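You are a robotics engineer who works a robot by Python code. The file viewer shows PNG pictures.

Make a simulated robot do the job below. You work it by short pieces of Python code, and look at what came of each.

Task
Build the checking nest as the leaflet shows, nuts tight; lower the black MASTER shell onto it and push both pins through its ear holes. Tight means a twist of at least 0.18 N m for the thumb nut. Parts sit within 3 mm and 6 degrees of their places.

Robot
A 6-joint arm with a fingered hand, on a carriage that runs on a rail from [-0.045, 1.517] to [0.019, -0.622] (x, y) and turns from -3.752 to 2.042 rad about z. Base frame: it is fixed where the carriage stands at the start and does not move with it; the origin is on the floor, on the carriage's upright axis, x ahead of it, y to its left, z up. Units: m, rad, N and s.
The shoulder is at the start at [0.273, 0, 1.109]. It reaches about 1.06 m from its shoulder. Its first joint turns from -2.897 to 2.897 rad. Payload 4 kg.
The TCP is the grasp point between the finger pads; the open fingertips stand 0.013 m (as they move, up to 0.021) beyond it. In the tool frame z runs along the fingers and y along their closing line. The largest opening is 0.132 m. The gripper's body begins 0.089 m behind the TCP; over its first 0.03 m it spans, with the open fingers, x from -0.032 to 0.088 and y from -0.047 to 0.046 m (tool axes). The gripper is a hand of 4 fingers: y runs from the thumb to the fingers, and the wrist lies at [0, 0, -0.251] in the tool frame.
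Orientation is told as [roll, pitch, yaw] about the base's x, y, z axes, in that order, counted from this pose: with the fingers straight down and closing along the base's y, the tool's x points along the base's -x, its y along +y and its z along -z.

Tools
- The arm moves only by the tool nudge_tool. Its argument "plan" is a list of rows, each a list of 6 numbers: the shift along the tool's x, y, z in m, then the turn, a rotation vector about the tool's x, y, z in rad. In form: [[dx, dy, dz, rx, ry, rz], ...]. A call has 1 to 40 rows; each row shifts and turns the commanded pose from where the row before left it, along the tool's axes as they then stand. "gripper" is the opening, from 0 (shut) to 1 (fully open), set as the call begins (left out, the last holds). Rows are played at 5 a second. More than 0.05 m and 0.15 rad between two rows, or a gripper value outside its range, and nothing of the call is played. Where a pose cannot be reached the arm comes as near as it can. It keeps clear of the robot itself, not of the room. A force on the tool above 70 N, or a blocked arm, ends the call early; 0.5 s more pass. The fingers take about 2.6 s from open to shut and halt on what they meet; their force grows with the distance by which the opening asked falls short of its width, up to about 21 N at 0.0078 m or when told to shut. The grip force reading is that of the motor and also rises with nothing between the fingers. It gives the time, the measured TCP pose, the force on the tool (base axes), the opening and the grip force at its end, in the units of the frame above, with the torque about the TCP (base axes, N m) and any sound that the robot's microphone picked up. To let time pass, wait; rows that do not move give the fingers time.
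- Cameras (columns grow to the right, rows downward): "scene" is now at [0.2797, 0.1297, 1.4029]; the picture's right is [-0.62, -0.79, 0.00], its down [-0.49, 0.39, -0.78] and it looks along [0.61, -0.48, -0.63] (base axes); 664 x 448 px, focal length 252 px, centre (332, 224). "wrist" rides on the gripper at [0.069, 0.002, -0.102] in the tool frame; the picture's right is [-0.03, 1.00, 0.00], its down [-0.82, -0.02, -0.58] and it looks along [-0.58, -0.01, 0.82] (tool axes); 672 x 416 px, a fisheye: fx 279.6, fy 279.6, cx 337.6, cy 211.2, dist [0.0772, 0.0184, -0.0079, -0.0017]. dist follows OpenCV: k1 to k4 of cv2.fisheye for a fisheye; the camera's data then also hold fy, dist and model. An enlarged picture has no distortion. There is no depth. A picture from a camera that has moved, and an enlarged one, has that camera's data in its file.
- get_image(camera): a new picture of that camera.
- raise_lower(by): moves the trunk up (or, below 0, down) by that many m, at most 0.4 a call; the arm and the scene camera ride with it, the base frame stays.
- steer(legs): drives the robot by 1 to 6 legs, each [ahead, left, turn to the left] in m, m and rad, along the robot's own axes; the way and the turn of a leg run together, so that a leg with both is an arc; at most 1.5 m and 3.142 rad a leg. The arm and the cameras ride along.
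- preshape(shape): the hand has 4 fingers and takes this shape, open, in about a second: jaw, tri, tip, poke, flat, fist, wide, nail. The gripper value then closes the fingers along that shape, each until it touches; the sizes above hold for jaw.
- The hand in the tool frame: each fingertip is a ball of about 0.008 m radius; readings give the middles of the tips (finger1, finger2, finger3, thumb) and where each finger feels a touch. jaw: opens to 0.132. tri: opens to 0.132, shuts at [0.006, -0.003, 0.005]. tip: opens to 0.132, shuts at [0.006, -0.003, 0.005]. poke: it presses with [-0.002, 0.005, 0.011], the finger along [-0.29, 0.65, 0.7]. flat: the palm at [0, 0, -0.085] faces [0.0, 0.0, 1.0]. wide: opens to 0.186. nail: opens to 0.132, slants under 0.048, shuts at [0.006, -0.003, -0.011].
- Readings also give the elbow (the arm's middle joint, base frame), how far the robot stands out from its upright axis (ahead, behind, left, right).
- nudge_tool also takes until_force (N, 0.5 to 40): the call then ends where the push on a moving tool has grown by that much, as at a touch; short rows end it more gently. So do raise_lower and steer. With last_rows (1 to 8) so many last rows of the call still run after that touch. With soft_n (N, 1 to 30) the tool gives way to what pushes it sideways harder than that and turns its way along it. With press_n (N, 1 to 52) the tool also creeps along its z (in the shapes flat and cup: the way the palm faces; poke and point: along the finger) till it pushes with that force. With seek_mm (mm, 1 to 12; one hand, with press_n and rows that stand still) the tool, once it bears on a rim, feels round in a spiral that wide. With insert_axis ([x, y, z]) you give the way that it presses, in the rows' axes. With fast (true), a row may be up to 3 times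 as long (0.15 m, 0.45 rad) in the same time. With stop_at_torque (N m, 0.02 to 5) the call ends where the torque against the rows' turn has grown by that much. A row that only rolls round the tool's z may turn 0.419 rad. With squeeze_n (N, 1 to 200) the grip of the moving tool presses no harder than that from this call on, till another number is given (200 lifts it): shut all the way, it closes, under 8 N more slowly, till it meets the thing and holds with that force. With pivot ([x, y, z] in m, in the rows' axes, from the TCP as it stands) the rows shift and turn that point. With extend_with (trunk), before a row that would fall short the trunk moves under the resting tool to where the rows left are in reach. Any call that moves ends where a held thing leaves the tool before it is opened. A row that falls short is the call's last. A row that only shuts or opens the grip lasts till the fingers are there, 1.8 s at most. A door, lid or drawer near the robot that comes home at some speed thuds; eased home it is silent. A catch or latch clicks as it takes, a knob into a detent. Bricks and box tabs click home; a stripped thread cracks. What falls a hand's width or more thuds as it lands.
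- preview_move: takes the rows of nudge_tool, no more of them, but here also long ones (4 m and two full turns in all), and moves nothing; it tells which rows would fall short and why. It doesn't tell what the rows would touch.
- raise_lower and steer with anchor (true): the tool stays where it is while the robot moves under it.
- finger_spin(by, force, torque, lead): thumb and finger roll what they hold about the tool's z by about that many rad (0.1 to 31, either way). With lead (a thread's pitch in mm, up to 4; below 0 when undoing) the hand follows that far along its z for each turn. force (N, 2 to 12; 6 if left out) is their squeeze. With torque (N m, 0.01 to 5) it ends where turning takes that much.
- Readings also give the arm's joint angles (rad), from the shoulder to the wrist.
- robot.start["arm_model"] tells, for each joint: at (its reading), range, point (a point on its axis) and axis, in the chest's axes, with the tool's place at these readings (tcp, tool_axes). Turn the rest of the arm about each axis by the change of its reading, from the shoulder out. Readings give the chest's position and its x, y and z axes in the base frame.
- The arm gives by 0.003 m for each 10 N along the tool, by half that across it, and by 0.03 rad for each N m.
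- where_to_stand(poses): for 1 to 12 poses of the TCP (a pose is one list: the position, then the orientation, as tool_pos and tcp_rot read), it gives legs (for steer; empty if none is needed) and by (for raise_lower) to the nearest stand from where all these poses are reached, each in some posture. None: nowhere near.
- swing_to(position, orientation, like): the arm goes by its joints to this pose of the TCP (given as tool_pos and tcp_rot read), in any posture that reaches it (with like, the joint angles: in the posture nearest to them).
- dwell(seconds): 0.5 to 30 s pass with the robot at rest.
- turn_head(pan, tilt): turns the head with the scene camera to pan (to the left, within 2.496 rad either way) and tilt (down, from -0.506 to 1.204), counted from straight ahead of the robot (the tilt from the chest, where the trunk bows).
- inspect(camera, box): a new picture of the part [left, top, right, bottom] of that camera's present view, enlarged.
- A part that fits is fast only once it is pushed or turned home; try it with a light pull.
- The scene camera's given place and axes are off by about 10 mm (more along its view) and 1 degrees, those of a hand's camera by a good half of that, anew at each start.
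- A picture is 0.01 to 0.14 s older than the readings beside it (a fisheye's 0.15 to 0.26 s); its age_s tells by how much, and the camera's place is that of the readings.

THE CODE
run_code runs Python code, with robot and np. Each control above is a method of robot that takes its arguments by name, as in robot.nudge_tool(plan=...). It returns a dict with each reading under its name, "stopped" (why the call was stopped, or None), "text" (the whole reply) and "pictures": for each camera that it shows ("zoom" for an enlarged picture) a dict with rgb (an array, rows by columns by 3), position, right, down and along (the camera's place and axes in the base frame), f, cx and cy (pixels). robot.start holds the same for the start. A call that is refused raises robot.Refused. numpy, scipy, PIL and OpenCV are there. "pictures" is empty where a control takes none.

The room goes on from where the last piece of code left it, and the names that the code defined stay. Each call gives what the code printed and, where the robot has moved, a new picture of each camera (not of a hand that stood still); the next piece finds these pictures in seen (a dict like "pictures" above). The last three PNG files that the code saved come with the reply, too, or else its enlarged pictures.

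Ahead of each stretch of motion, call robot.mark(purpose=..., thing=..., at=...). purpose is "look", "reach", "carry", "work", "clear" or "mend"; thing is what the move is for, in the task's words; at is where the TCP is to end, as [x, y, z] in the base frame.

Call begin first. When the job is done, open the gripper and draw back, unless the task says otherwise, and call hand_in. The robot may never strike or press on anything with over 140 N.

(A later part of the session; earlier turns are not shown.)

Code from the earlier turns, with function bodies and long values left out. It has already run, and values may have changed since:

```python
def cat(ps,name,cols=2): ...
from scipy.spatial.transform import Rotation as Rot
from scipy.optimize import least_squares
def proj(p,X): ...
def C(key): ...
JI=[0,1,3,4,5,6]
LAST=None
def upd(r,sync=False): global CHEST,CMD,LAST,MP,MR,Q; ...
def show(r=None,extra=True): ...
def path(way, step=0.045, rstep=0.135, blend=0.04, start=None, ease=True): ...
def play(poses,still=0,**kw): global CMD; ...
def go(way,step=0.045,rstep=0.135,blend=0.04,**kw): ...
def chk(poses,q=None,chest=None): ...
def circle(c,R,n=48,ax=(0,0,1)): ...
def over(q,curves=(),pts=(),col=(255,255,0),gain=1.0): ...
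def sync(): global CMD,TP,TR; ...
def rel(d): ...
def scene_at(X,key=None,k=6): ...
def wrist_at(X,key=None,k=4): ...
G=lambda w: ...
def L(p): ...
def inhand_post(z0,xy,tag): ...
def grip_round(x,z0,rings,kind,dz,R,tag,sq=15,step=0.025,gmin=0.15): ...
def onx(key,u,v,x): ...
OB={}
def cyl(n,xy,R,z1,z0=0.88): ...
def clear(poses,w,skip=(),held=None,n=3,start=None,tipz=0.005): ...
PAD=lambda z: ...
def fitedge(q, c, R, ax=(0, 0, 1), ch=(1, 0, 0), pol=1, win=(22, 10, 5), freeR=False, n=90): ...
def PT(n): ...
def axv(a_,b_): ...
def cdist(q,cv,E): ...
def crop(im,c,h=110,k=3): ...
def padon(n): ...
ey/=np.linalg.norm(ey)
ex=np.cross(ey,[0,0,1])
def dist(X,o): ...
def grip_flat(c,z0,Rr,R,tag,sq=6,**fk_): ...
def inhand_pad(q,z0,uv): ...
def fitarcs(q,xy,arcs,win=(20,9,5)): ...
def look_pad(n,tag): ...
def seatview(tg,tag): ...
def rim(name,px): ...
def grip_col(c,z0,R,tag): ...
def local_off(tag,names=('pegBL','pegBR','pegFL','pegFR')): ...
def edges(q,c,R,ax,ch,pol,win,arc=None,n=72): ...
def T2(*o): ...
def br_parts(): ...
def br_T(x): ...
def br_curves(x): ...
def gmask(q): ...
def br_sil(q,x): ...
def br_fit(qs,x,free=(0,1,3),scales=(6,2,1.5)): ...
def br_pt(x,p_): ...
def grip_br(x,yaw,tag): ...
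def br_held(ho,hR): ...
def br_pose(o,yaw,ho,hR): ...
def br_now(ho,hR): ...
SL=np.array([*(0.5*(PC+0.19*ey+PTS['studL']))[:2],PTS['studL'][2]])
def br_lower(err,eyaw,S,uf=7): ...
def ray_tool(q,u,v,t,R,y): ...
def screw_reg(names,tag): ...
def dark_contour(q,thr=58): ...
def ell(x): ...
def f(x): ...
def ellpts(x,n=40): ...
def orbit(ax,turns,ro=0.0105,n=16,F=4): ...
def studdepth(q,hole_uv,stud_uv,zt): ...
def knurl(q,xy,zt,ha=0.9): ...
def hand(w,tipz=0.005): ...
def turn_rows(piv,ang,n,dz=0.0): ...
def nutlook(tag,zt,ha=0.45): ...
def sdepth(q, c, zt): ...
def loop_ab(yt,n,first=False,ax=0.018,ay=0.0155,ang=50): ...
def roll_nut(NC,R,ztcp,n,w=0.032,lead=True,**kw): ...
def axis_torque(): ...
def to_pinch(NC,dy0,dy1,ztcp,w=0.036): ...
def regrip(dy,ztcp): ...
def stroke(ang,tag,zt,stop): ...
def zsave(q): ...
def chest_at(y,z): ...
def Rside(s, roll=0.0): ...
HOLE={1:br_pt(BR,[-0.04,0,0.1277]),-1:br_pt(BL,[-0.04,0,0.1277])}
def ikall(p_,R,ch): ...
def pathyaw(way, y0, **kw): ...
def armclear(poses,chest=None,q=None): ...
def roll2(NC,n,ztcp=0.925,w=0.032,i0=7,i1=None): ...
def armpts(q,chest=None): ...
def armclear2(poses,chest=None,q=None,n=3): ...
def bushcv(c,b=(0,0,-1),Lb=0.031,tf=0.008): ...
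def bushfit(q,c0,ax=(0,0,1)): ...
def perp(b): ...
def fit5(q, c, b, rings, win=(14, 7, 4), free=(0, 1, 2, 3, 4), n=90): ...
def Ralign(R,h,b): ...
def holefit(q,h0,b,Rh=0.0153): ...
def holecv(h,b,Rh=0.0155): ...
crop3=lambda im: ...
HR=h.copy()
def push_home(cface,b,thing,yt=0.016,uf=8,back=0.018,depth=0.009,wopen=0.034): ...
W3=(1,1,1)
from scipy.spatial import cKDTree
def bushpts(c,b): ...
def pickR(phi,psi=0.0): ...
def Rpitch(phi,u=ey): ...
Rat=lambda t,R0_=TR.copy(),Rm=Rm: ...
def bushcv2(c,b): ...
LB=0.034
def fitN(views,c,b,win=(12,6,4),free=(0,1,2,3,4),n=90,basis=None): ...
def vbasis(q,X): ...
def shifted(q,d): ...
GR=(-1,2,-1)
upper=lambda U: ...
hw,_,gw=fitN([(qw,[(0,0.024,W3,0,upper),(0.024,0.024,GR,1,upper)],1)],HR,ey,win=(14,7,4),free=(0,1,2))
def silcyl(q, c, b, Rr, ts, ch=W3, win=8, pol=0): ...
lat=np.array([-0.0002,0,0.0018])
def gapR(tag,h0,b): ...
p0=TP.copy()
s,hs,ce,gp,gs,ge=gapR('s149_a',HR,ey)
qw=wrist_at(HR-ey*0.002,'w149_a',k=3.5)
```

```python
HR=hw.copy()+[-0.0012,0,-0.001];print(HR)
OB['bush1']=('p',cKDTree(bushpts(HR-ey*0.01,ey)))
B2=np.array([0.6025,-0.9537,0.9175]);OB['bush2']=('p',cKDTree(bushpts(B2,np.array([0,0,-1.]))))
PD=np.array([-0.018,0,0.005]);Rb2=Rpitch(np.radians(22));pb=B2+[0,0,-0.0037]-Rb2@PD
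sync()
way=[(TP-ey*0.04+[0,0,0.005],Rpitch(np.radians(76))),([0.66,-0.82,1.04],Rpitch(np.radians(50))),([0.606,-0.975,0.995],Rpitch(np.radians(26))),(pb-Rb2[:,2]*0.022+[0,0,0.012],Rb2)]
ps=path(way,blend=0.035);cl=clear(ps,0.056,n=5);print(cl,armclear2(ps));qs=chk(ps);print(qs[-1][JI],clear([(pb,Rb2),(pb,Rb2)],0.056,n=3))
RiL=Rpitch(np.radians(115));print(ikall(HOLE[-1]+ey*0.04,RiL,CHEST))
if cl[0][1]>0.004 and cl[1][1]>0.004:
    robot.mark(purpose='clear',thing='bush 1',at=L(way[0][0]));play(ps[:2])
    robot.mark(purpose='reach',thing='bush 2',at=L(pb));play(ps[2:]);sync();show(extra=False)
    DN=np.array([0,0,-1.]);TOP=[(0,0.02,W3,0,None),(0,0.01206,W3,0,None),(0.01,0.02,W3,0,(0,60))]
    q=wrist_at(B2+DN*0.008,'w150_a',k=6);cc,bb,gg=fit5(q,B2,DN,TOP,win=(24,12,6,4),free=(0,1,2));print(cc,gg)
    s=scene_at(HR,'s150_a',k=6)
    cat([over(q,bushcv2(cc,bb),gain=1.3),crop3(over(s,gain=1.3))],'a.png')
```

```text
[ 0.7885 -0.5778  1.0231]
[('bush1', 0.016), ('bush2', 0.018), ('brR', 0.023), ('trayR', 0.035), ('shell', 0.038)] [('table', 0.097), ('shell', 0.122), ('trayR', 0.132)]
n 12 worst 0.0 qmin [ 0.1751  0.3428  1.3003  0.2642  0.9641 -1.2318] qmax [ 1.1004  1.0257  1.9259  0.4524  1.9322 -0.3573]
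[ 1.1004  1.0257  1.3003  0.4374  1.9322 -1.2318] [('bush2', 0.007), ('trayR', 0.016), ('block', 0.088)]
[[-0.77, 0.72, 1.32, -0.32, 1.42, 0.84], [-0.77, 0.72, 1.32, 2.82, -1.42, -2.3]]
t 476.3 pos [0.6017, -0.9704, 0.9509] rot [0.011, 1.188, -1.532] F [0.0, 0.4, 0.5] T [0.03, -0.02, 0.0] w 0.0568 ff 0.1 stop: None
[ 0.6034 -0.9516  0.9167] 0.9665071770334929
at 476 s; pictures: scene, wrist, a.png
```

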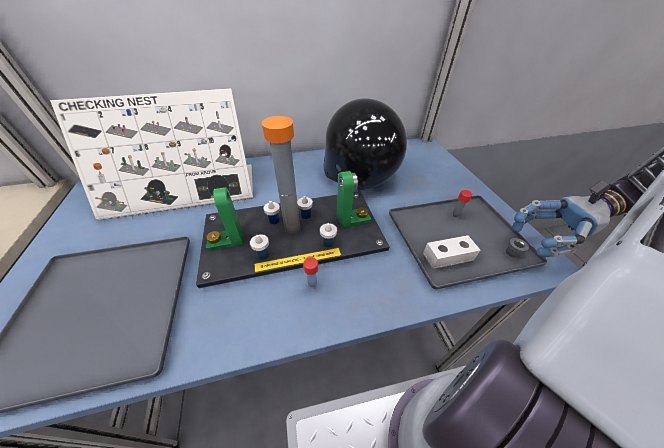

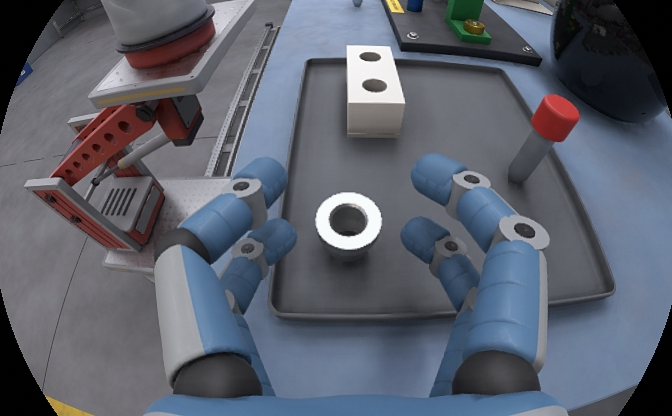

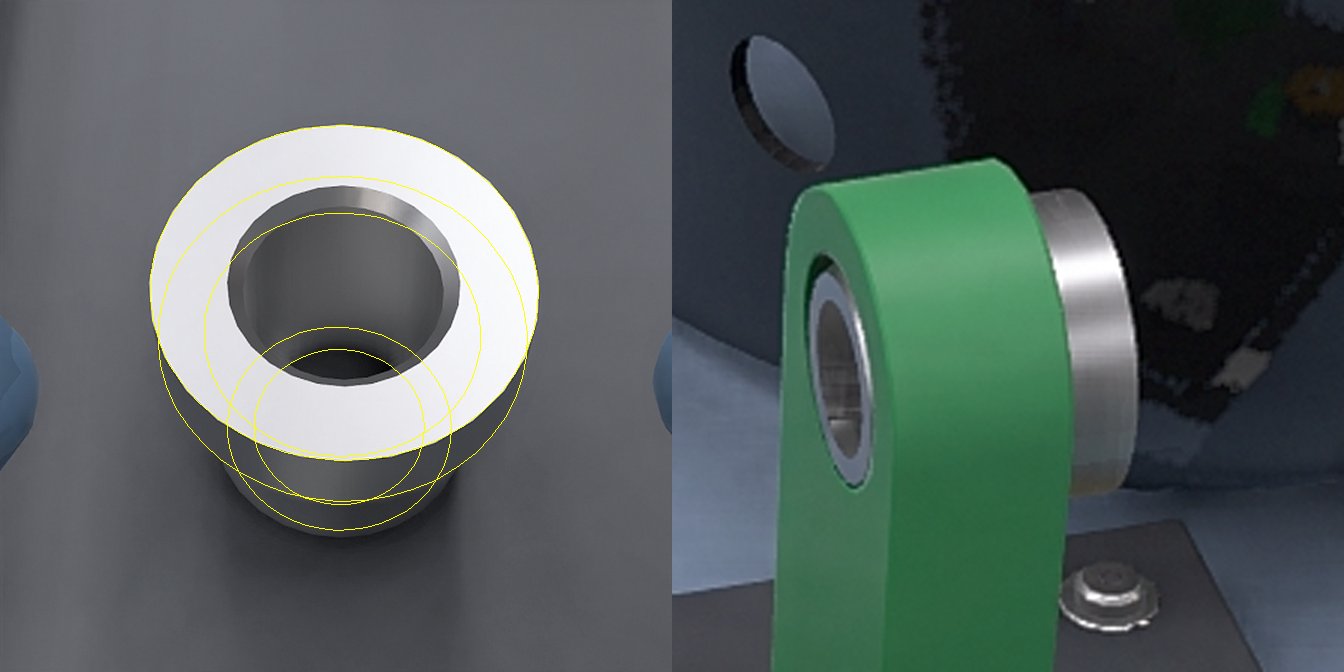

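```python
B2=cc.copy();pb=B2+DN*0.0037-Rb2@PD
ps=path([(pb,Rb2)],step=0.016);chk(ps);play(ps,gripper=G(0.050));sync();show()
q=wrist_at(B2+DN*0.005,'w151_a',k=4.5);cc,bb,gg=fit5(q,B2,DN,TOP,win=(24,12,6,4),free=(0,1,2));T_=np.array(LAST['fingertips']);pm=(T_[1]+T_[2])/2;print(cc,gg,'pinch off (base)',cc+DN*0.0037-(TP+TR@pm))
s=scene_at(B2,'s151_a',k=6);tw=[TP+TR@t for t in T_]
cat([over(q,bushcv2(cc,bb)+[circle(t,0.008,ax=t-q['position']) for t in tw],pts=[tw[1]-TR[:,1]*0.013,tw[2]+TR[:,1]*0.013],gain=1.3),crop3(over(s,bushcv2(cc,bb)+[circle(t,0.008,ax=t-s['position']) for t in tw],gain=1.3))],'a.png')
```

```text
n 3 worst 0.0 qmin [ 1.0846  1.0208  1.3316  0.4398  1.8563 -1.2565] qmax [ 1.0962  1.0244  1.3839  0.4408  1.9046 -1.2438]
t 477.3 pos [0.6016, -0.951, 0.9326] rot [0.011, 1.187, -1.532] F [1.0, 0.2, 0.1] T [0.05, 0.01, -0.01] w 0.051 ff 0.1 stop: None
    fingertips: [[0.018, 0.0335, 0.0041], [-0.0182, 0.0332, 0.0048], [-0.0181, -0.0335, 0.0051], [0.0178, -0.0328, 0.0056]]
    joint angles: [1.089, 1.019, 0.0, 1.384, 0.44, 1.859, -1.26]
    joints allow a turn about the tool's z of: [4.189, -1.745]
[ 0.6032 -0.9511  0.9167] 0.9663461538461539 pinch off (base) [ 0.0011  0.0018 -0.0011]
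at 477 s; pictures: scene, wrist, a.png
```

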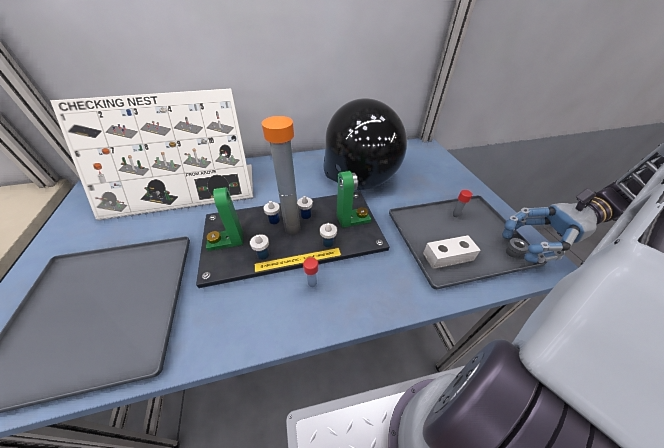

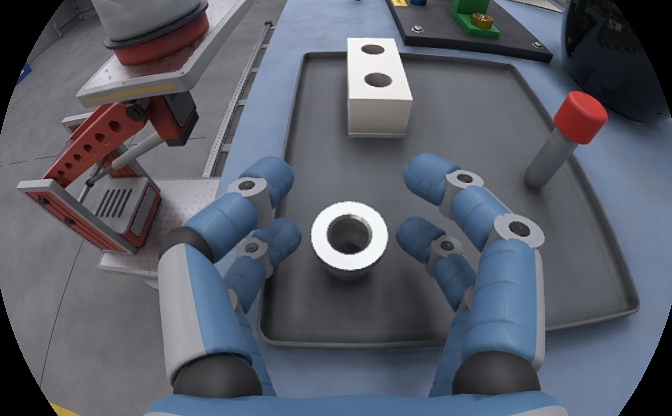

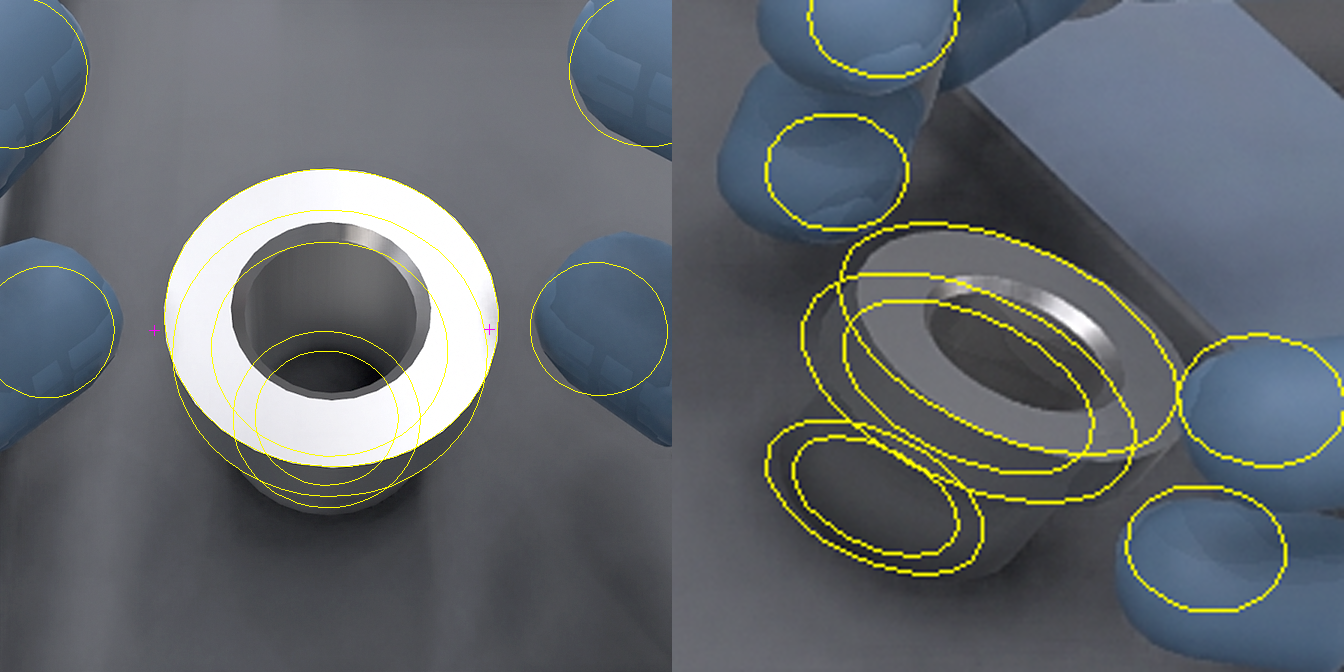

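```python
play([rel([0.0011,0.001,-0.0005])],still=9,gripper=0,squeeze_n=16);sync();show()
if LAST['finger_force']<12: play([],still=3);sync();show()
q=wrist_at(B2+DN*0.005,'w152_a',k=4.5);cc,bb,gg=fit5(q,cc,DN,TOP,win=(24,12,6,4));T_=np.array(LAST['fingertips']);pm=(T_[1]+T_[2])/2;print(cc,bb,gg,'pinch off (base)',cc+DN*0.0037-(TP+TR@pm));ims=[over(q,bushcv2(cc,bb),gain=1.3)]
HC=TR.T@(cc-TP);HA=TR.T@bb
if LAST['finger_force']>10 and T_[1,1]-T_[2,1]>0.045 and bb[2]<-0.99:
    robot.mark(purpose='carry',thing='bush 2',at=L(HOLE[-1]+ey*0.02))
    go([(TP+[0,0.004,0.05],TR.copy())],step=0.025);sync();show()
    q=wrist_at(TP+TR@(HC+HA*0.005),'w152_b',k=4.5);cc,bb,gg=fit5(q,TP+TR@HC,TR@HA,TOP,win=(16,8,4));print(HC,HA,TR.T@(cc-TP),TR.T@bb,gg);ims.append(over(q,bushcv2(cc,bb),gain=1.3))
cat(ims,'a.png')
```

```text
t 479.8 pos [0.6033, -0.9501, 0.9316] rot [0.01, 1.188, -1.534] F [0.2, -0.8, -0.7] T [0.01, 0.04, -0.01] w 0.0078 ff 16.1 stop: None
    mean force: [0.05, 0.13, 0.02]
    fingertips: [[0.018, 0.0078, 0.0059], [-0.0179, 0.0238, 0.0049], [-0.0185, -0.0261, 0.0056], [0.018, -0.0047, 0.0048]]
    touch: [-, [-0.0184, 0.0178, 0.0044], [-0.0194, -0.0197, 0.0057], -]
    joint angles: [1.086, 1.019, 0.0, 1.386, 0.442, 1.855, -1.26]
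    joints allow a turn about the tool's z of: [4.189, -1.745]
[ 0.6031 -0.9522  0.9159] [ 0.0033 -0.0053 -1.    ] 0.9029126213592233 pinch off (base) [0.0009 0.0002 0.0004]
t 481.3 pos [0.603, -0.9452, 0.982] rot [-0.01, 1.187, -1.55] F [-1.0, -0.1, -1.1] T [0.02, -0.02, 0.0] w 0.0072 ff 15.5 stop: None
    fingertips: [[0.0177, 0.0056, 0.0047], [-0.0176, 0.0219, 0.0052], [-0.0176, -0.025, 0.0049], [0.018, -0.0038, 0.0051]]
    touch: [-, [-0.0181, 0.0177, 0.0051], [-0.0181, -0.0195, 0.0048], -]
    joint angles: [1.08, 0.934, 0.0, 1.408, 0.447, 1.913, -1.225]
    joints allow a turn about the tool's z of: [4.189, -1.745]
[-0.0143 -0.0003  0.0039] [-0.9288 -0.0002  0.3707] [-0.0145 -0.0004  0.0034] [-0.9229 -0.0023  0.3849] 0.8737373737373737
at 482 s; pictures: scene, wrist, a.png
```

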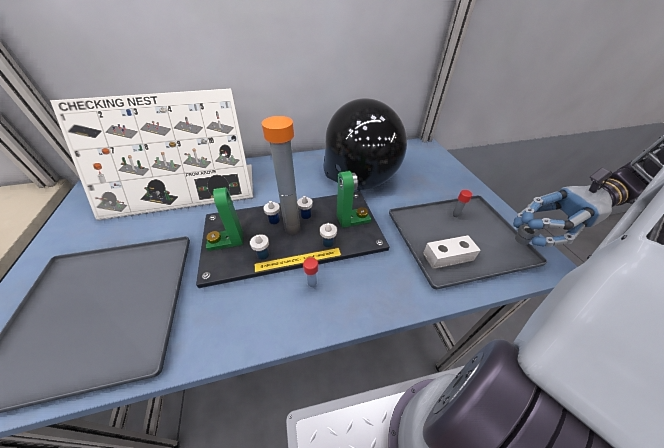

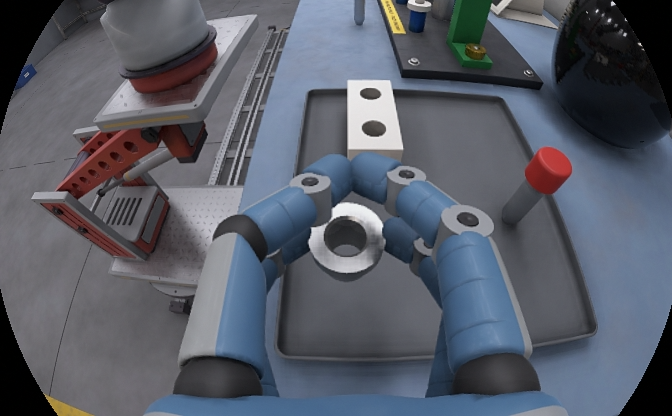

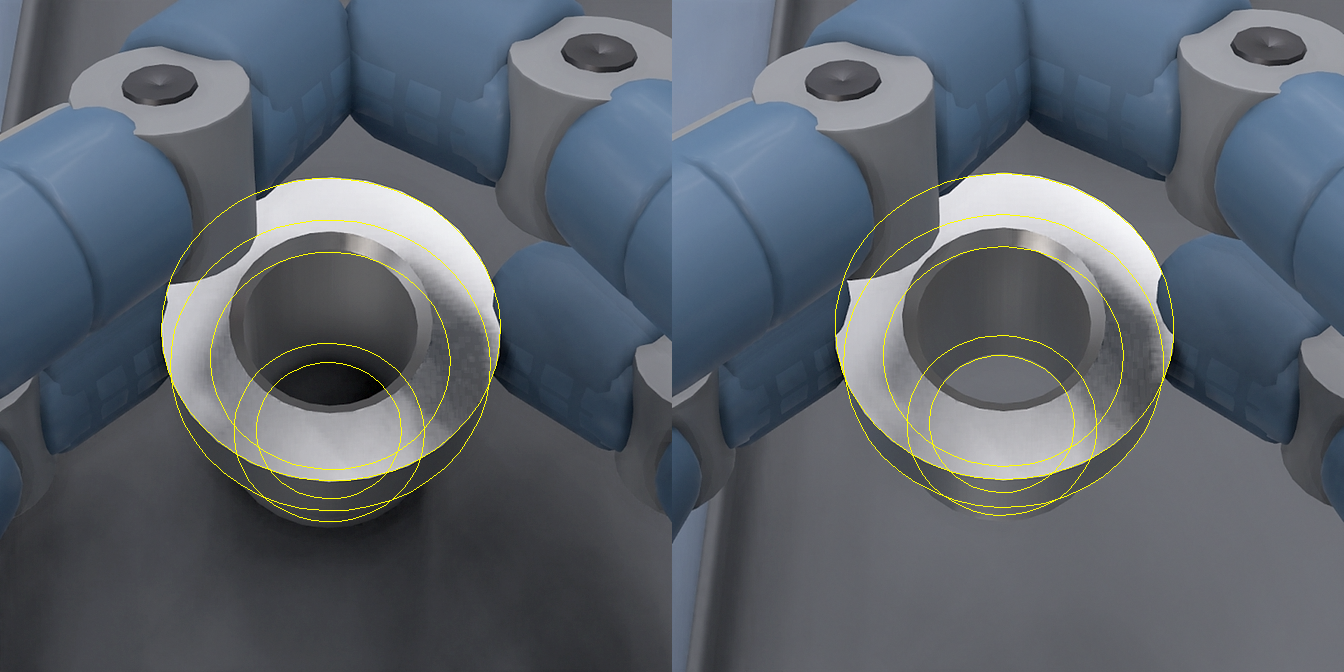

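```python
HC=TR.T@(cc-TP);HA=TR.T@bb;HL=HOLE[-1].copy()
dr=Rot.from_rotvec([0,np.radians(3),0]).as_matrix();HA2=dr@HA;piv=HC+HA*0.0037;HC2=piv-HA2*0.0037;print(HA2)
Ri=Ralign(Rpitch(np.radians(115)),HA2,-ey);hov=HL+ey*(0.014+LB)-Ri@HC2
way=[([0.625,-0.80,1.04],Rpitch(np.radians(42))),([0.655,-0.45,1.05],Rpitch(np.radians(84))),([0.70,-0.20,1.04],Ri),(hov+[-0.012,0.008,0.002],Ri),(hov,Ri)]
ps=path(way,blend=0.04,step=0.045);held=np.array([[*(HC+HA*t),r] for t,r in((0.005,0.02),(0.022,0.014))])
cl=clear(ps,0.036,skip=('bush2',),held=held,n=4);print(cl,armclear2(ps));chk(ps)
if cl[0][1]>0.008:
    play(ps);sync();show()
    q=wrist_at(TP+TR@(HC+HA*0.02),'w153_a',k=4);cc,bb,gg=fit5(q,TP+TR@HC2,TR@HA2,TOP,win=(16,8,4));print(HC,HA,TR.T@(cc-TP),TR.T@bb,gg,'axis',bb+ey,'end',cc+bb*LB-HL)
    s=scene_at(HL+ey*0.015,'s153_a',k=6)
    cat([over(q,bushcv2(cc,bb)+holecv(HL,-ey,0.016),gain=1.5),crop3(over(s,bushcv2(cc,bb)+holecv(HL,-ey,0.016),gain=1.5))],'a.png')
```

```text
[-0.9015 -0.0023  0.4327]
[('brL', 0.012), ('column', 0.037), ('column_cap', 0.044), ('block', 0.048)] [('column_cap', 0.064), ('column', 0.075), ('trayR', 0.141)]
n 20 worst 0.0 qmin [-0.8734  0.0156  1.2388 -0.3185  0.8433 -1.225 ] qmax [1.0568 0.8604 2.2994 0.5132 1.8377 0.9301]
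t 488.7 pos [0.7808, -0.2151, 1.02] rot [0.003, -0.447, -1.546] F [0.4, 0.2, -2.0] T [0.04, -0.01, -0.02] w 0.0072 ff 16.1 stop: None
    fingertips: [[0.0177, 0.0056, 0.0047], [-0.0176, 0.0219, 0.0052], [-0.0176, -0.025, 0.0049], [0.018, -0.0038, 0.0051]]
    touch: [-, [-0.0183, 0.0176, 0.0057], [-0.0181, -0.0201, 0.0049], -]
    joint angles: [-0.796, 0.77, 0.0, 1.229, -0.319, 1.466, 0.855]
    joints allow a turn about the tool's z of: [2.094, -3.84]
[-0.0145 -0.0004  0.0034] [-0.9229 -0.0023  0.3849] [-0.0148 -0.0002  0.003 ] [-0.8849 -0.      0.4658] 0.8682926829268293 axis [-0.0044  0.0006 -0.0381] end [ 0.0035  0.0152 -0.0013]
at 489 s; pictures: scene, wrist, a.png
```

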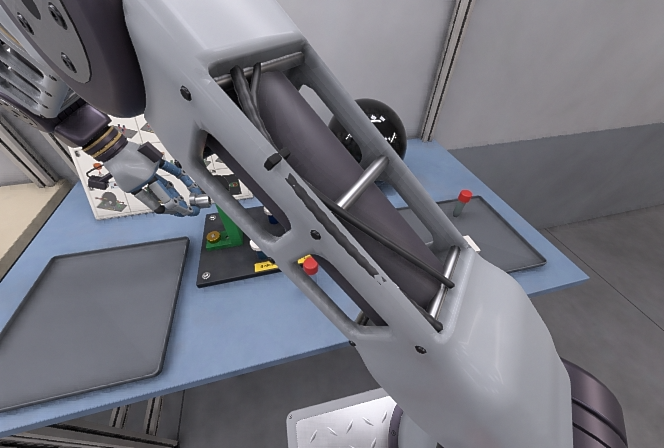

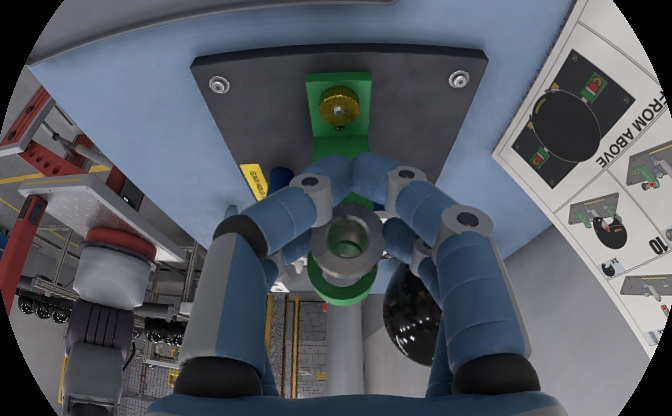

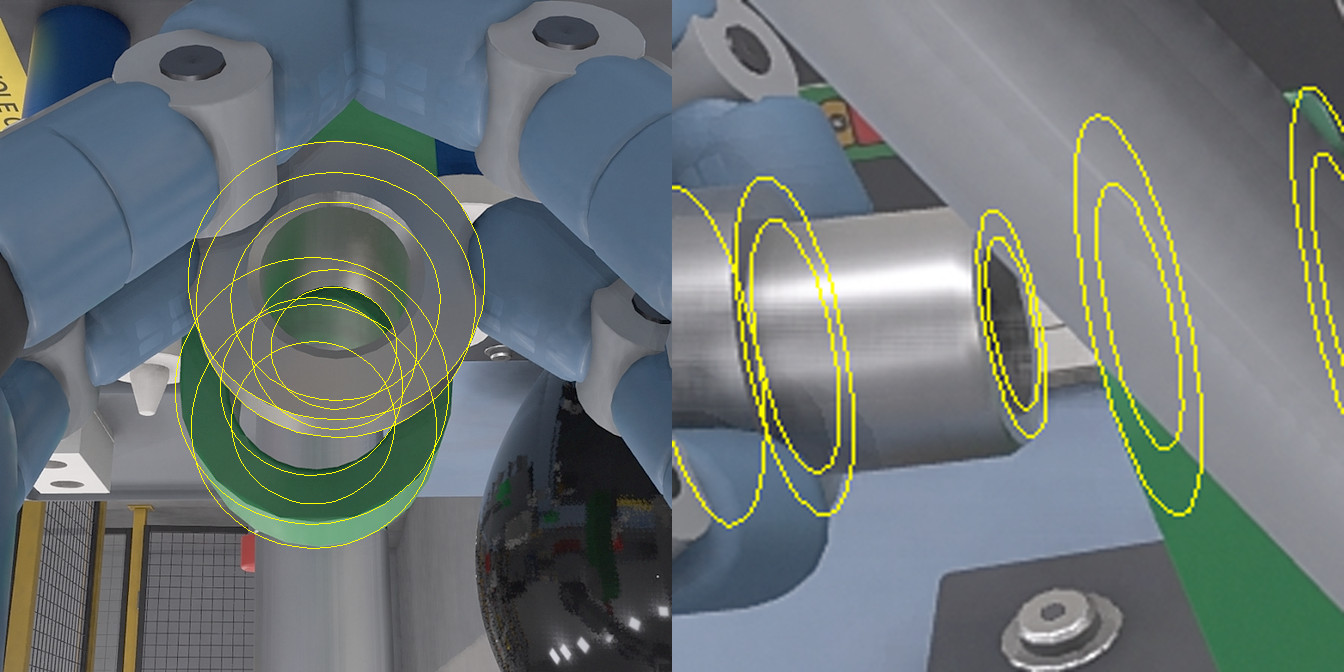

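```python
q=wrist_at(HL+[0,0.002,0.008],'w154_a',k=6)
up_=lambda a:(lambda U:U[:,2]>a)
RH=[(0,0.016,GR,-1,up_(0.3)),(0.024,0.024,GR,1,up_(0.55)),(0,0.024,(0,1,0),-1,up_(0.75)),(0,0.024,GR,1,lambda U:abs(U[:,2]-0.1)<0.25)]
h,_,g=fitN([(q,RH,1)],HL,-ey,win=(14,7,4),free=(0,1,2));print('hole',h-HL,g)
qn=wrist_at(SL,'w154_b',k=6);cn,_,gn=fitN([(qn,[(0,0.0148,(1,-0.5,-0.5),0,None),(0,0.0051,W3,0,None)],1)],SL-[0,0,0.002],[0,0,1],win=(20,8,4),free=(0,1));print('nut',cn-SL,gn)
# one offset for both: the nut's ray and the hole's ray
uvh=proj(q,h)[0];uvn=proj(qn,cn)[0]
r=least_squares(lambda d:np.concatenate([proj(q,HL+d)[0]-uvh,proj(qn,SL-[0,0,0.002]+d)[0]-uvn]),np.zeros(3),x_scale=.001);print('joint offset',r.x,r.fun)
s=C('s153_a');o,n=silcyl(s,HL,-ey,0.015,[-0.021,-0.025,-0.029,-0.033]);print('scene bush',o.T,n)
sn=scene_at(SL,'s154_b',k=6);cs,_,gs=fitN([(sn,[(0,0.0148,(1,-0.5,-0.5),1,(100,180)),(0,0.0051,W3,0,None)],1)],SL-[0,0,0.002],[0,0,1],win=(7,4,2),free=(0,1),basis=vbasis(sn,SL));print('scene nut',cs-SL+[0,0,0.002],(cs-SL+[0,0,0.002])@n,gs)
print('bush end by wrist',cc+bb*LB-h,'axis',bb+ey)
cat([over(q,holecv(h,-ey,0.016),gain=1.5),crop3(over(sn,[circle(cs,0.0148),circle(cs,0.0051)],gain=1.5))],'a.png')
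```

```text
hole [ 0.001   0.0014 -0.0003] 0.59375
nut [ 0.0004  0.0002 -0.002 ] 0.7333333333333333
joint offset [ 0.0007 -0.0007 -0.0009] [-2.2794  0.0353  2.5134 -0.0389]
scene bush [[0.001  0.0011 0.0012 0.0014]
 [0.015  0.0149 0.0149 0.015 ]] [0.6035 0.0176 0.7972]
scene nut [-0.0002 -0.0002 -0.0003] -0.0003544249337531952 0.8384615384615385
bush end by wrist [ 0.0025  0.0139 -0.001 ] axis [-0.0044  0.0006 -0.0381]
at 492 s; pictures: a.png
```

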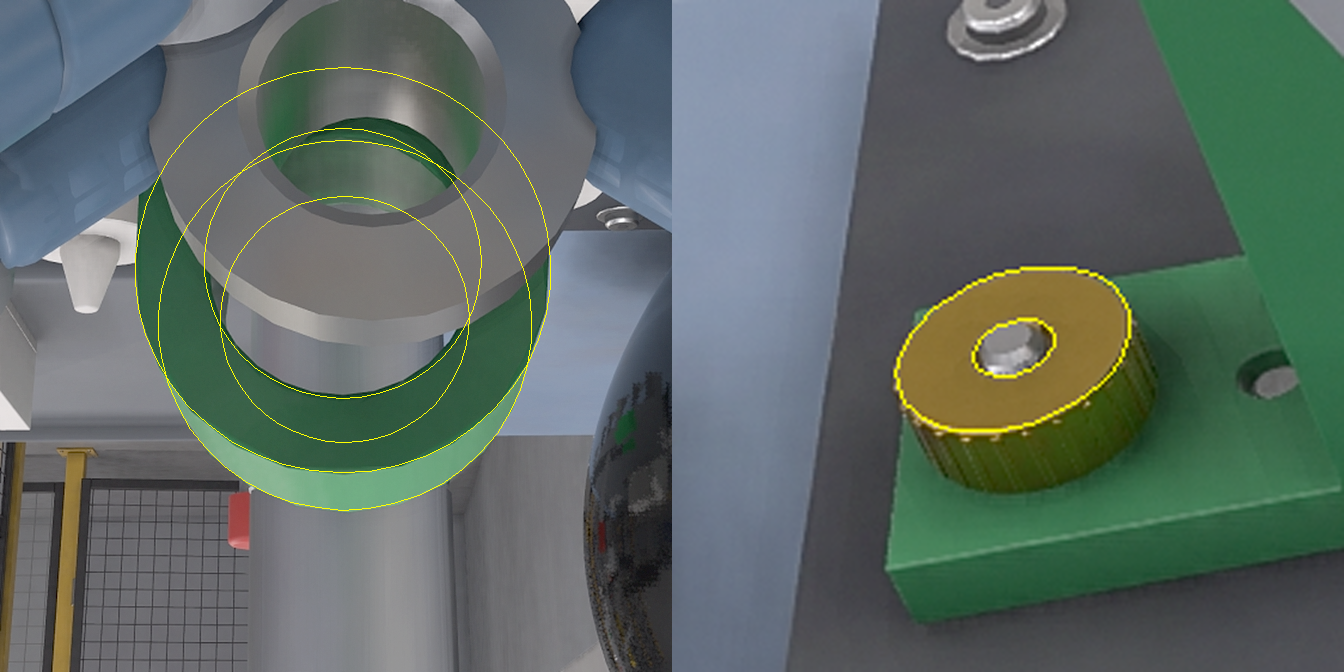

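```python
HL=HL+[0.0009,0.0003,-0.0006]
def meas_bush(tag):
    q=wrist_at(TP+TR@(HC+HA*0.01),tag,k=4.5);cc,bb,gg=fitN([(q,[(0,0.02,W3,0,None),(0,0.01206,W3,0,None),(0.01,0.02,W3,0,up_(0.6)),(0.034,0.0103,W3,0,lambda U:U[:,2]<-0.6)],1)],TP+TR@HC,TR@HA,win=(12,6,4));return q,cc,bb,gg
HC=TR.T@(cc-TP);HA=TR.T@bb
q,cc,bb,gg=meas_bush('w155_a');print(TR.T@(cc-TP),TR.T@bb,gg,'axis',bb+ey);HC=TR.T@(cc-TP);HA=TR.T@bb
Ri=Ralign(TR,HA,-ey);go([(HL+ey*(0.004+LB)-Ri@HC,Ri)],step=0.012);sync()
q,cc,bb,gg=meas_bush('w155_b');HC=TR.T@(cc-TP);HA=TR.T@bb
q2=wrist_at(HL+[0,0.002,0.008],None,k=6);h,_,g=fitN([(q2,RH[1:],1)],HL,-ey,win=(14,7,4),free=(0,1),basis=vbasis(q2,HL));e=cc+bb*LB-h;lat=e-ey*(e@ey);print(HC,HA,gg,'axis',bb+ey,'hole',h-HL,g,'end',e,'lat',lat)
s=scene_at(HL+ey*0.012,'s155_a',k=6);o,n=silcyl(s,HOLE[-1],-ey,0.015,[-0.012,-0.016,-0.020,-0.024]);print('scene bush',o.T+[[0.00035],[0]])
ims=[over(q,bushcv2(cc,bb)+holecv(h,-ey,0.016),gain=1.5),crop3(over(s,gain=1.5))]
if np.linalg.norm(lat)<0.0022 and abs(o[0,0]+0.00035-lat@n)<0.0013 and np.linalg.norm(bb+ey)<0.04:
    robot.mark(purpose='work',thing='bush 2',at=L(TP-ey*0.028));p0=TP.copy();gap=e@ey
    play([rel(-ey*t-lat) for t in(0.0015,0.005,0.009,0.013,0.017,0.021,0.025,gap+0.024,gap+0.028)],until_force=9);sync();show();print('moved',(p0-TP)@ey,'of',gap+0.024)
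    q,cc,bb,gg=meas_bush('w155_c');print(TR.T@(cc-TP),TR.T@bb,gg,'flange back vs hole',cc-h)
    s=scene_at(HL,'s155_b',k=6);ims+=[over(q,bushcv2(cc,bb),gain=1.5),crop3(over(s,gain=1.5))]
cat(ims,'a.png')
```

```text
[-0.0148 -0.0001  0.0031] [-0.8822 -0.0048  0.4709] 0.9126637554585153 axis [-0.0092  0.0007 -0.0438]
[-0.0146  0.      0.0028] [-0.8828 -0.0029  0.4697] 0.9035087719298246 axis [0.0027 0.0001 0.0002] hole [ 0.0005 -0.0003  0.0009] 0.9523809523809523 end [0.0003 0.004  0.0006] lat [0.0004 0.     0.0006]
scene bush [[0.0013 0.0021 0.001  0.0009]
 [0.0154 0.0163 0.0151 0.015 ]]
t 497.4 pos [0.7778, -0.2544, 1.0184] rot [0.003, -0.486, -1.532] F [1.4, 8.3, -3.9] T [0.02, 0.05, 0.15] w 0.0072 ff 15.8 stop: None
    fingertips: [[0.0177, 0.0056, 0.0047], [-0.0176, 0.0219, 0.0052], [-0.0176, -0.025, 0.0049], [0.018, -0.0038, 0.0051]]
    touch: [-, [-0.0198, 0.0203, 0.0065], [-0.0193, -0.0206, 0.0047], -]
    joint angles: [-0.768, 0.716, 0.0, 1.349, -0.361, 1.424, 0.846]
    joints allow a turn about the tool's z of: [2.094, -3.84]
moved 0.027661528607909384 of 0.02801374419134814
[-0.0148  0.0001  0.0029] [-0.8859 -0.0045  0.4638] 0.8908296943231441 flange back vs hole [-0.002   0.0101 -0.0007]
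at 498 s; pictures: scene, wrist, a.png
```

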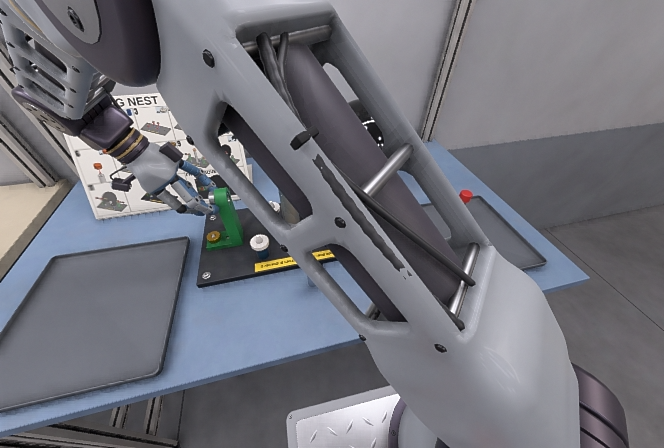

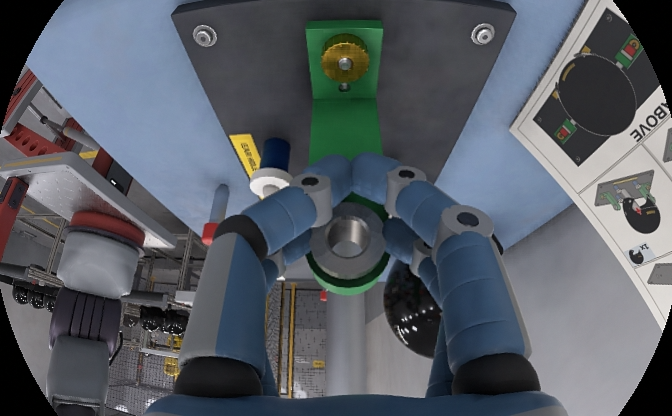

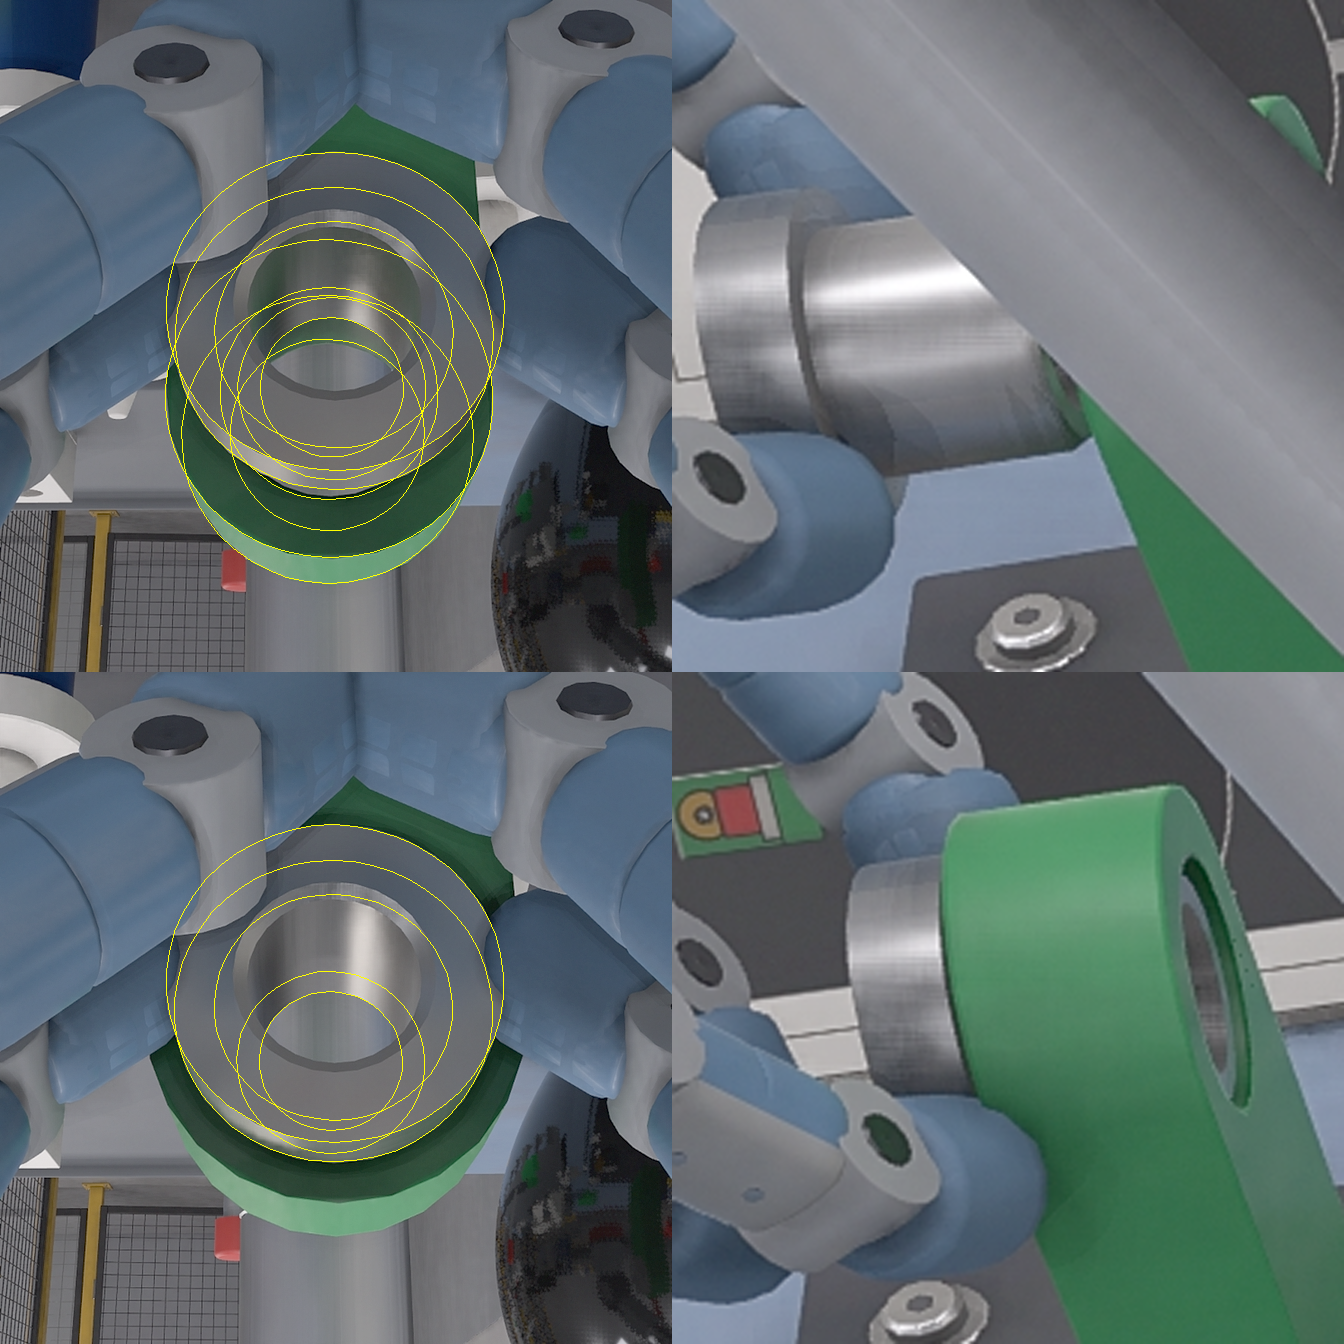

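```python
s,hs,ce,gp,gs,ge=gapR('s156_a',HOLE[-1],-ey);print('end vs inner face',gp,gs,ge,ce-hs)
if gp<-0.0005:
    play([rel(-ey*t) for t in(0.0015,0.003)],until_force=8);sync();show(extra=False)
    s,hs,ce,gp,gs,ge=gapR('s156_b',HOLE[-1],-ey);print('end vs inner face',gp,gs,ge,ce-hs)
ims=[crop3(over(s,holecv(hs,-ey,0.0158)+[circle(ce,0.0135,ax=ey),circle(ce+ey*0.034,0.02,ax=ey)],gain=1.5))]
if gp>-0.0012:
    robot.mark(purpose='clear',thing='bush 2',at=L(TP+[0,0.03,0.06]))
    play([],still=1,gripper=G(0.06));sync();show()
    s,hs,ce,gp,gs,ge=gapR('s156_c',HOLE[-1],-ey);print('end vs inner face',gp,gs,ge,ce-hs);ims.append(crop3(over(s,gain=1.5)))
cat(ims,'a.png')
```

```text
end vs inner face 0.0002979930517691687 0.7920792079207921 0.9888888888888889 [ 0.0007 -0.0243 -0.0009]
t 502.6 pos [0.778, -0.256, 1.0177] rot [-0.002, -0.495, -1.531] F [-0.1, 0.5, -1.0] T [0.01, 0.03, 0.03] w 0.0601 ff 0.2 stop: None
    mean force: [-0.07, 0.27, -0.06]
    fingertips: [[0.018, 0.0383, 0.0049], [-0.018, 0.0381, 0.0048], [-0.0183, -0.0386, 0.0053], [0.0172, -0.0376, 0.0049]]
    joint angles: [-0.77, 0.723, 0.0, 1.34, -0.365, 1.435, 0.845]
    joints allow a turn about the tool's z of: [2.094, -3.84]
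end vs inner face -0.0014281213609675068 0.8709677419354839 0.9411764705882353 [ 0.0007 -0.0226 -0.0054]
at 503 s; pictures: scene, wrist, a.png
```

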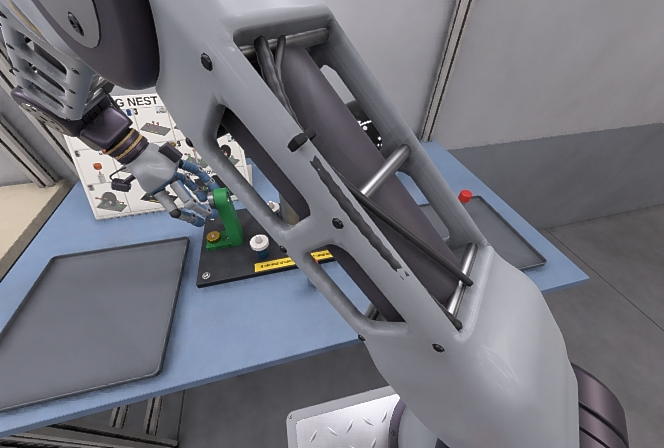

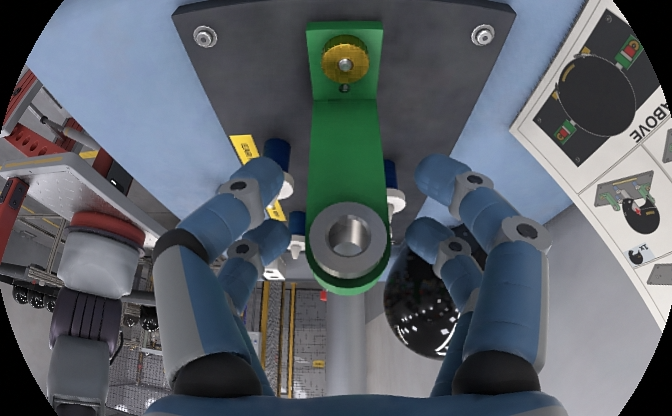

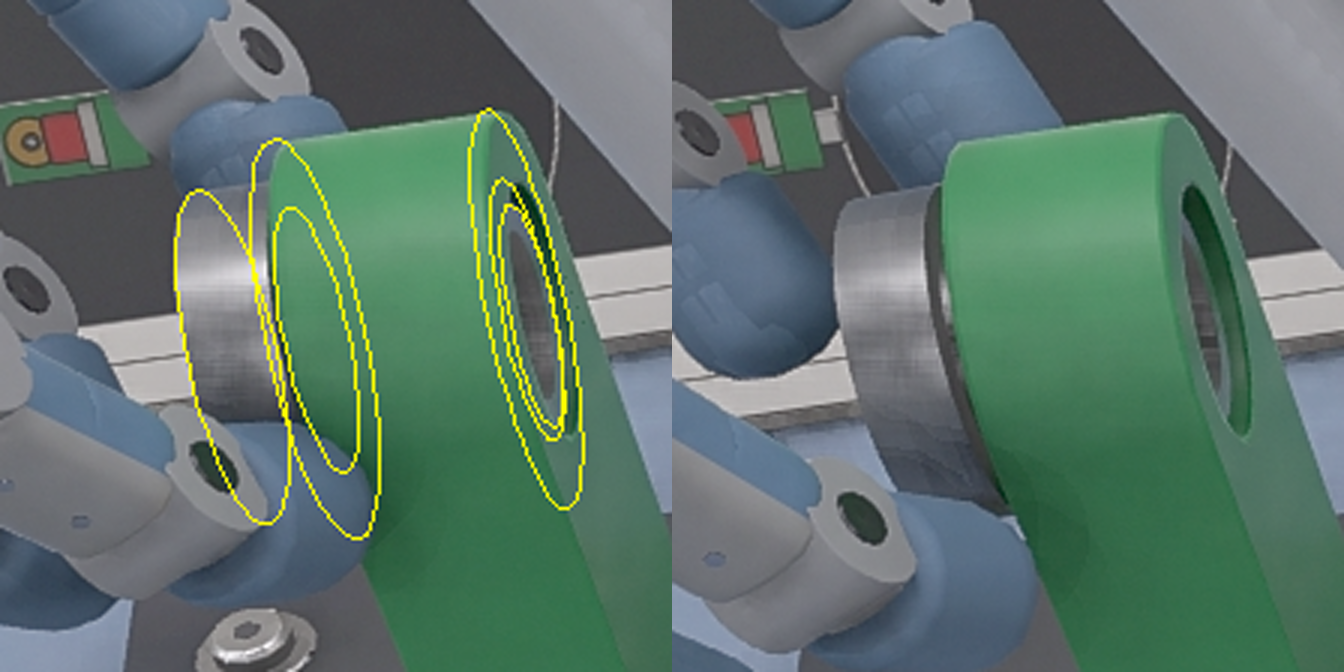

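```python
q,cc,bb,gg=meas_bush('w157_a');print(cc-HL,bb+ey,gg);pm=TP+TR@PD;print('pair vs flange back',pm-cc)
tgt=np.array([*(HL+ey*((cc-HL)@ey+0.0145))[:2],cc[2]+0.0008]);d=tgt-pm;print(d)
robot.mark(purpose='work',thing='bush 2',at=L(TP+d-ey*0.008))
play([rel(d*0.55),rel(d)]);
play([],still=1,gripper=G(0.016));sync();print(LAST['fingertips'],LAST['contact_force'],TP+TR@PD-cc)
play([rel(-ey*t) for t in(0.003,0.006,0.009,0.012)],until_force=7);sync();show();print('pair vs hole',TP+TR@PD-HL)
s=scene_at(HOLE[-1],'s157_a',k=6);q=wrist_at(HL+ey*0.005,'w157_b',k=4.5)
cat([over(q,gain=1.5),crop3(over(s,gain=1.5))],'a.png')
```

```text
[ 0.0003  0.0101 -0.0008] [0.0061 0.0016 0.0525] 0.9741379310344828
pair vs flange back [-0.0001 -0.0043  0.0001]
[-0.0009  0.0187  0.0007]
[[0.0181, 0.0135, 0.004], [-0.0182, 0.0132, 0.0047], [-0.0179, -0.0189, 0.0057], [0.0187, -0.0151, 0.0048]] [-0.5, 0.2, -0.5] [-0.0012  0.0112  0.0002]
t 506.5 pos [0.7781, -0.2412, 1.0168] rot [0.0, -0.495, -1.529] F [-2.5, 3.3, -1.7] T [0.03, -0.01, -0.05] w 0.0165 ff 0.0 stop: stopped in row 4: the force on the tool changed by as much as was asked; the commanded pose now lies on the row's line, as far along as the tool got
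    fingertips: [[0.0182, 0.0165, 0.0052], [-0.0188, 0.0169, 0.0048], [-0.0175, -0.0173, 0.0062], [0.0179, -0.0163, 0.0052]]
    touch: [-, [-0.0232, 0.0153, 0.0142], [-0.0231, -0.0166, 0.0135], -]
    joint angles: [-0.784, 0.74, 0.0, 1.306, -0.358, 1.452, 0.85]
    joints allow a turn about the tool's z of: [2.094, -3.84]
    stopped in row 4: the force on the tool changed by as much as was asked; the commanded pose now lies on the row's line, as far along as the tool got
pair vs hole [-0.0022  0.0177 -0.0023]
at 506 s; pictures: scene, wrist, a.png
```

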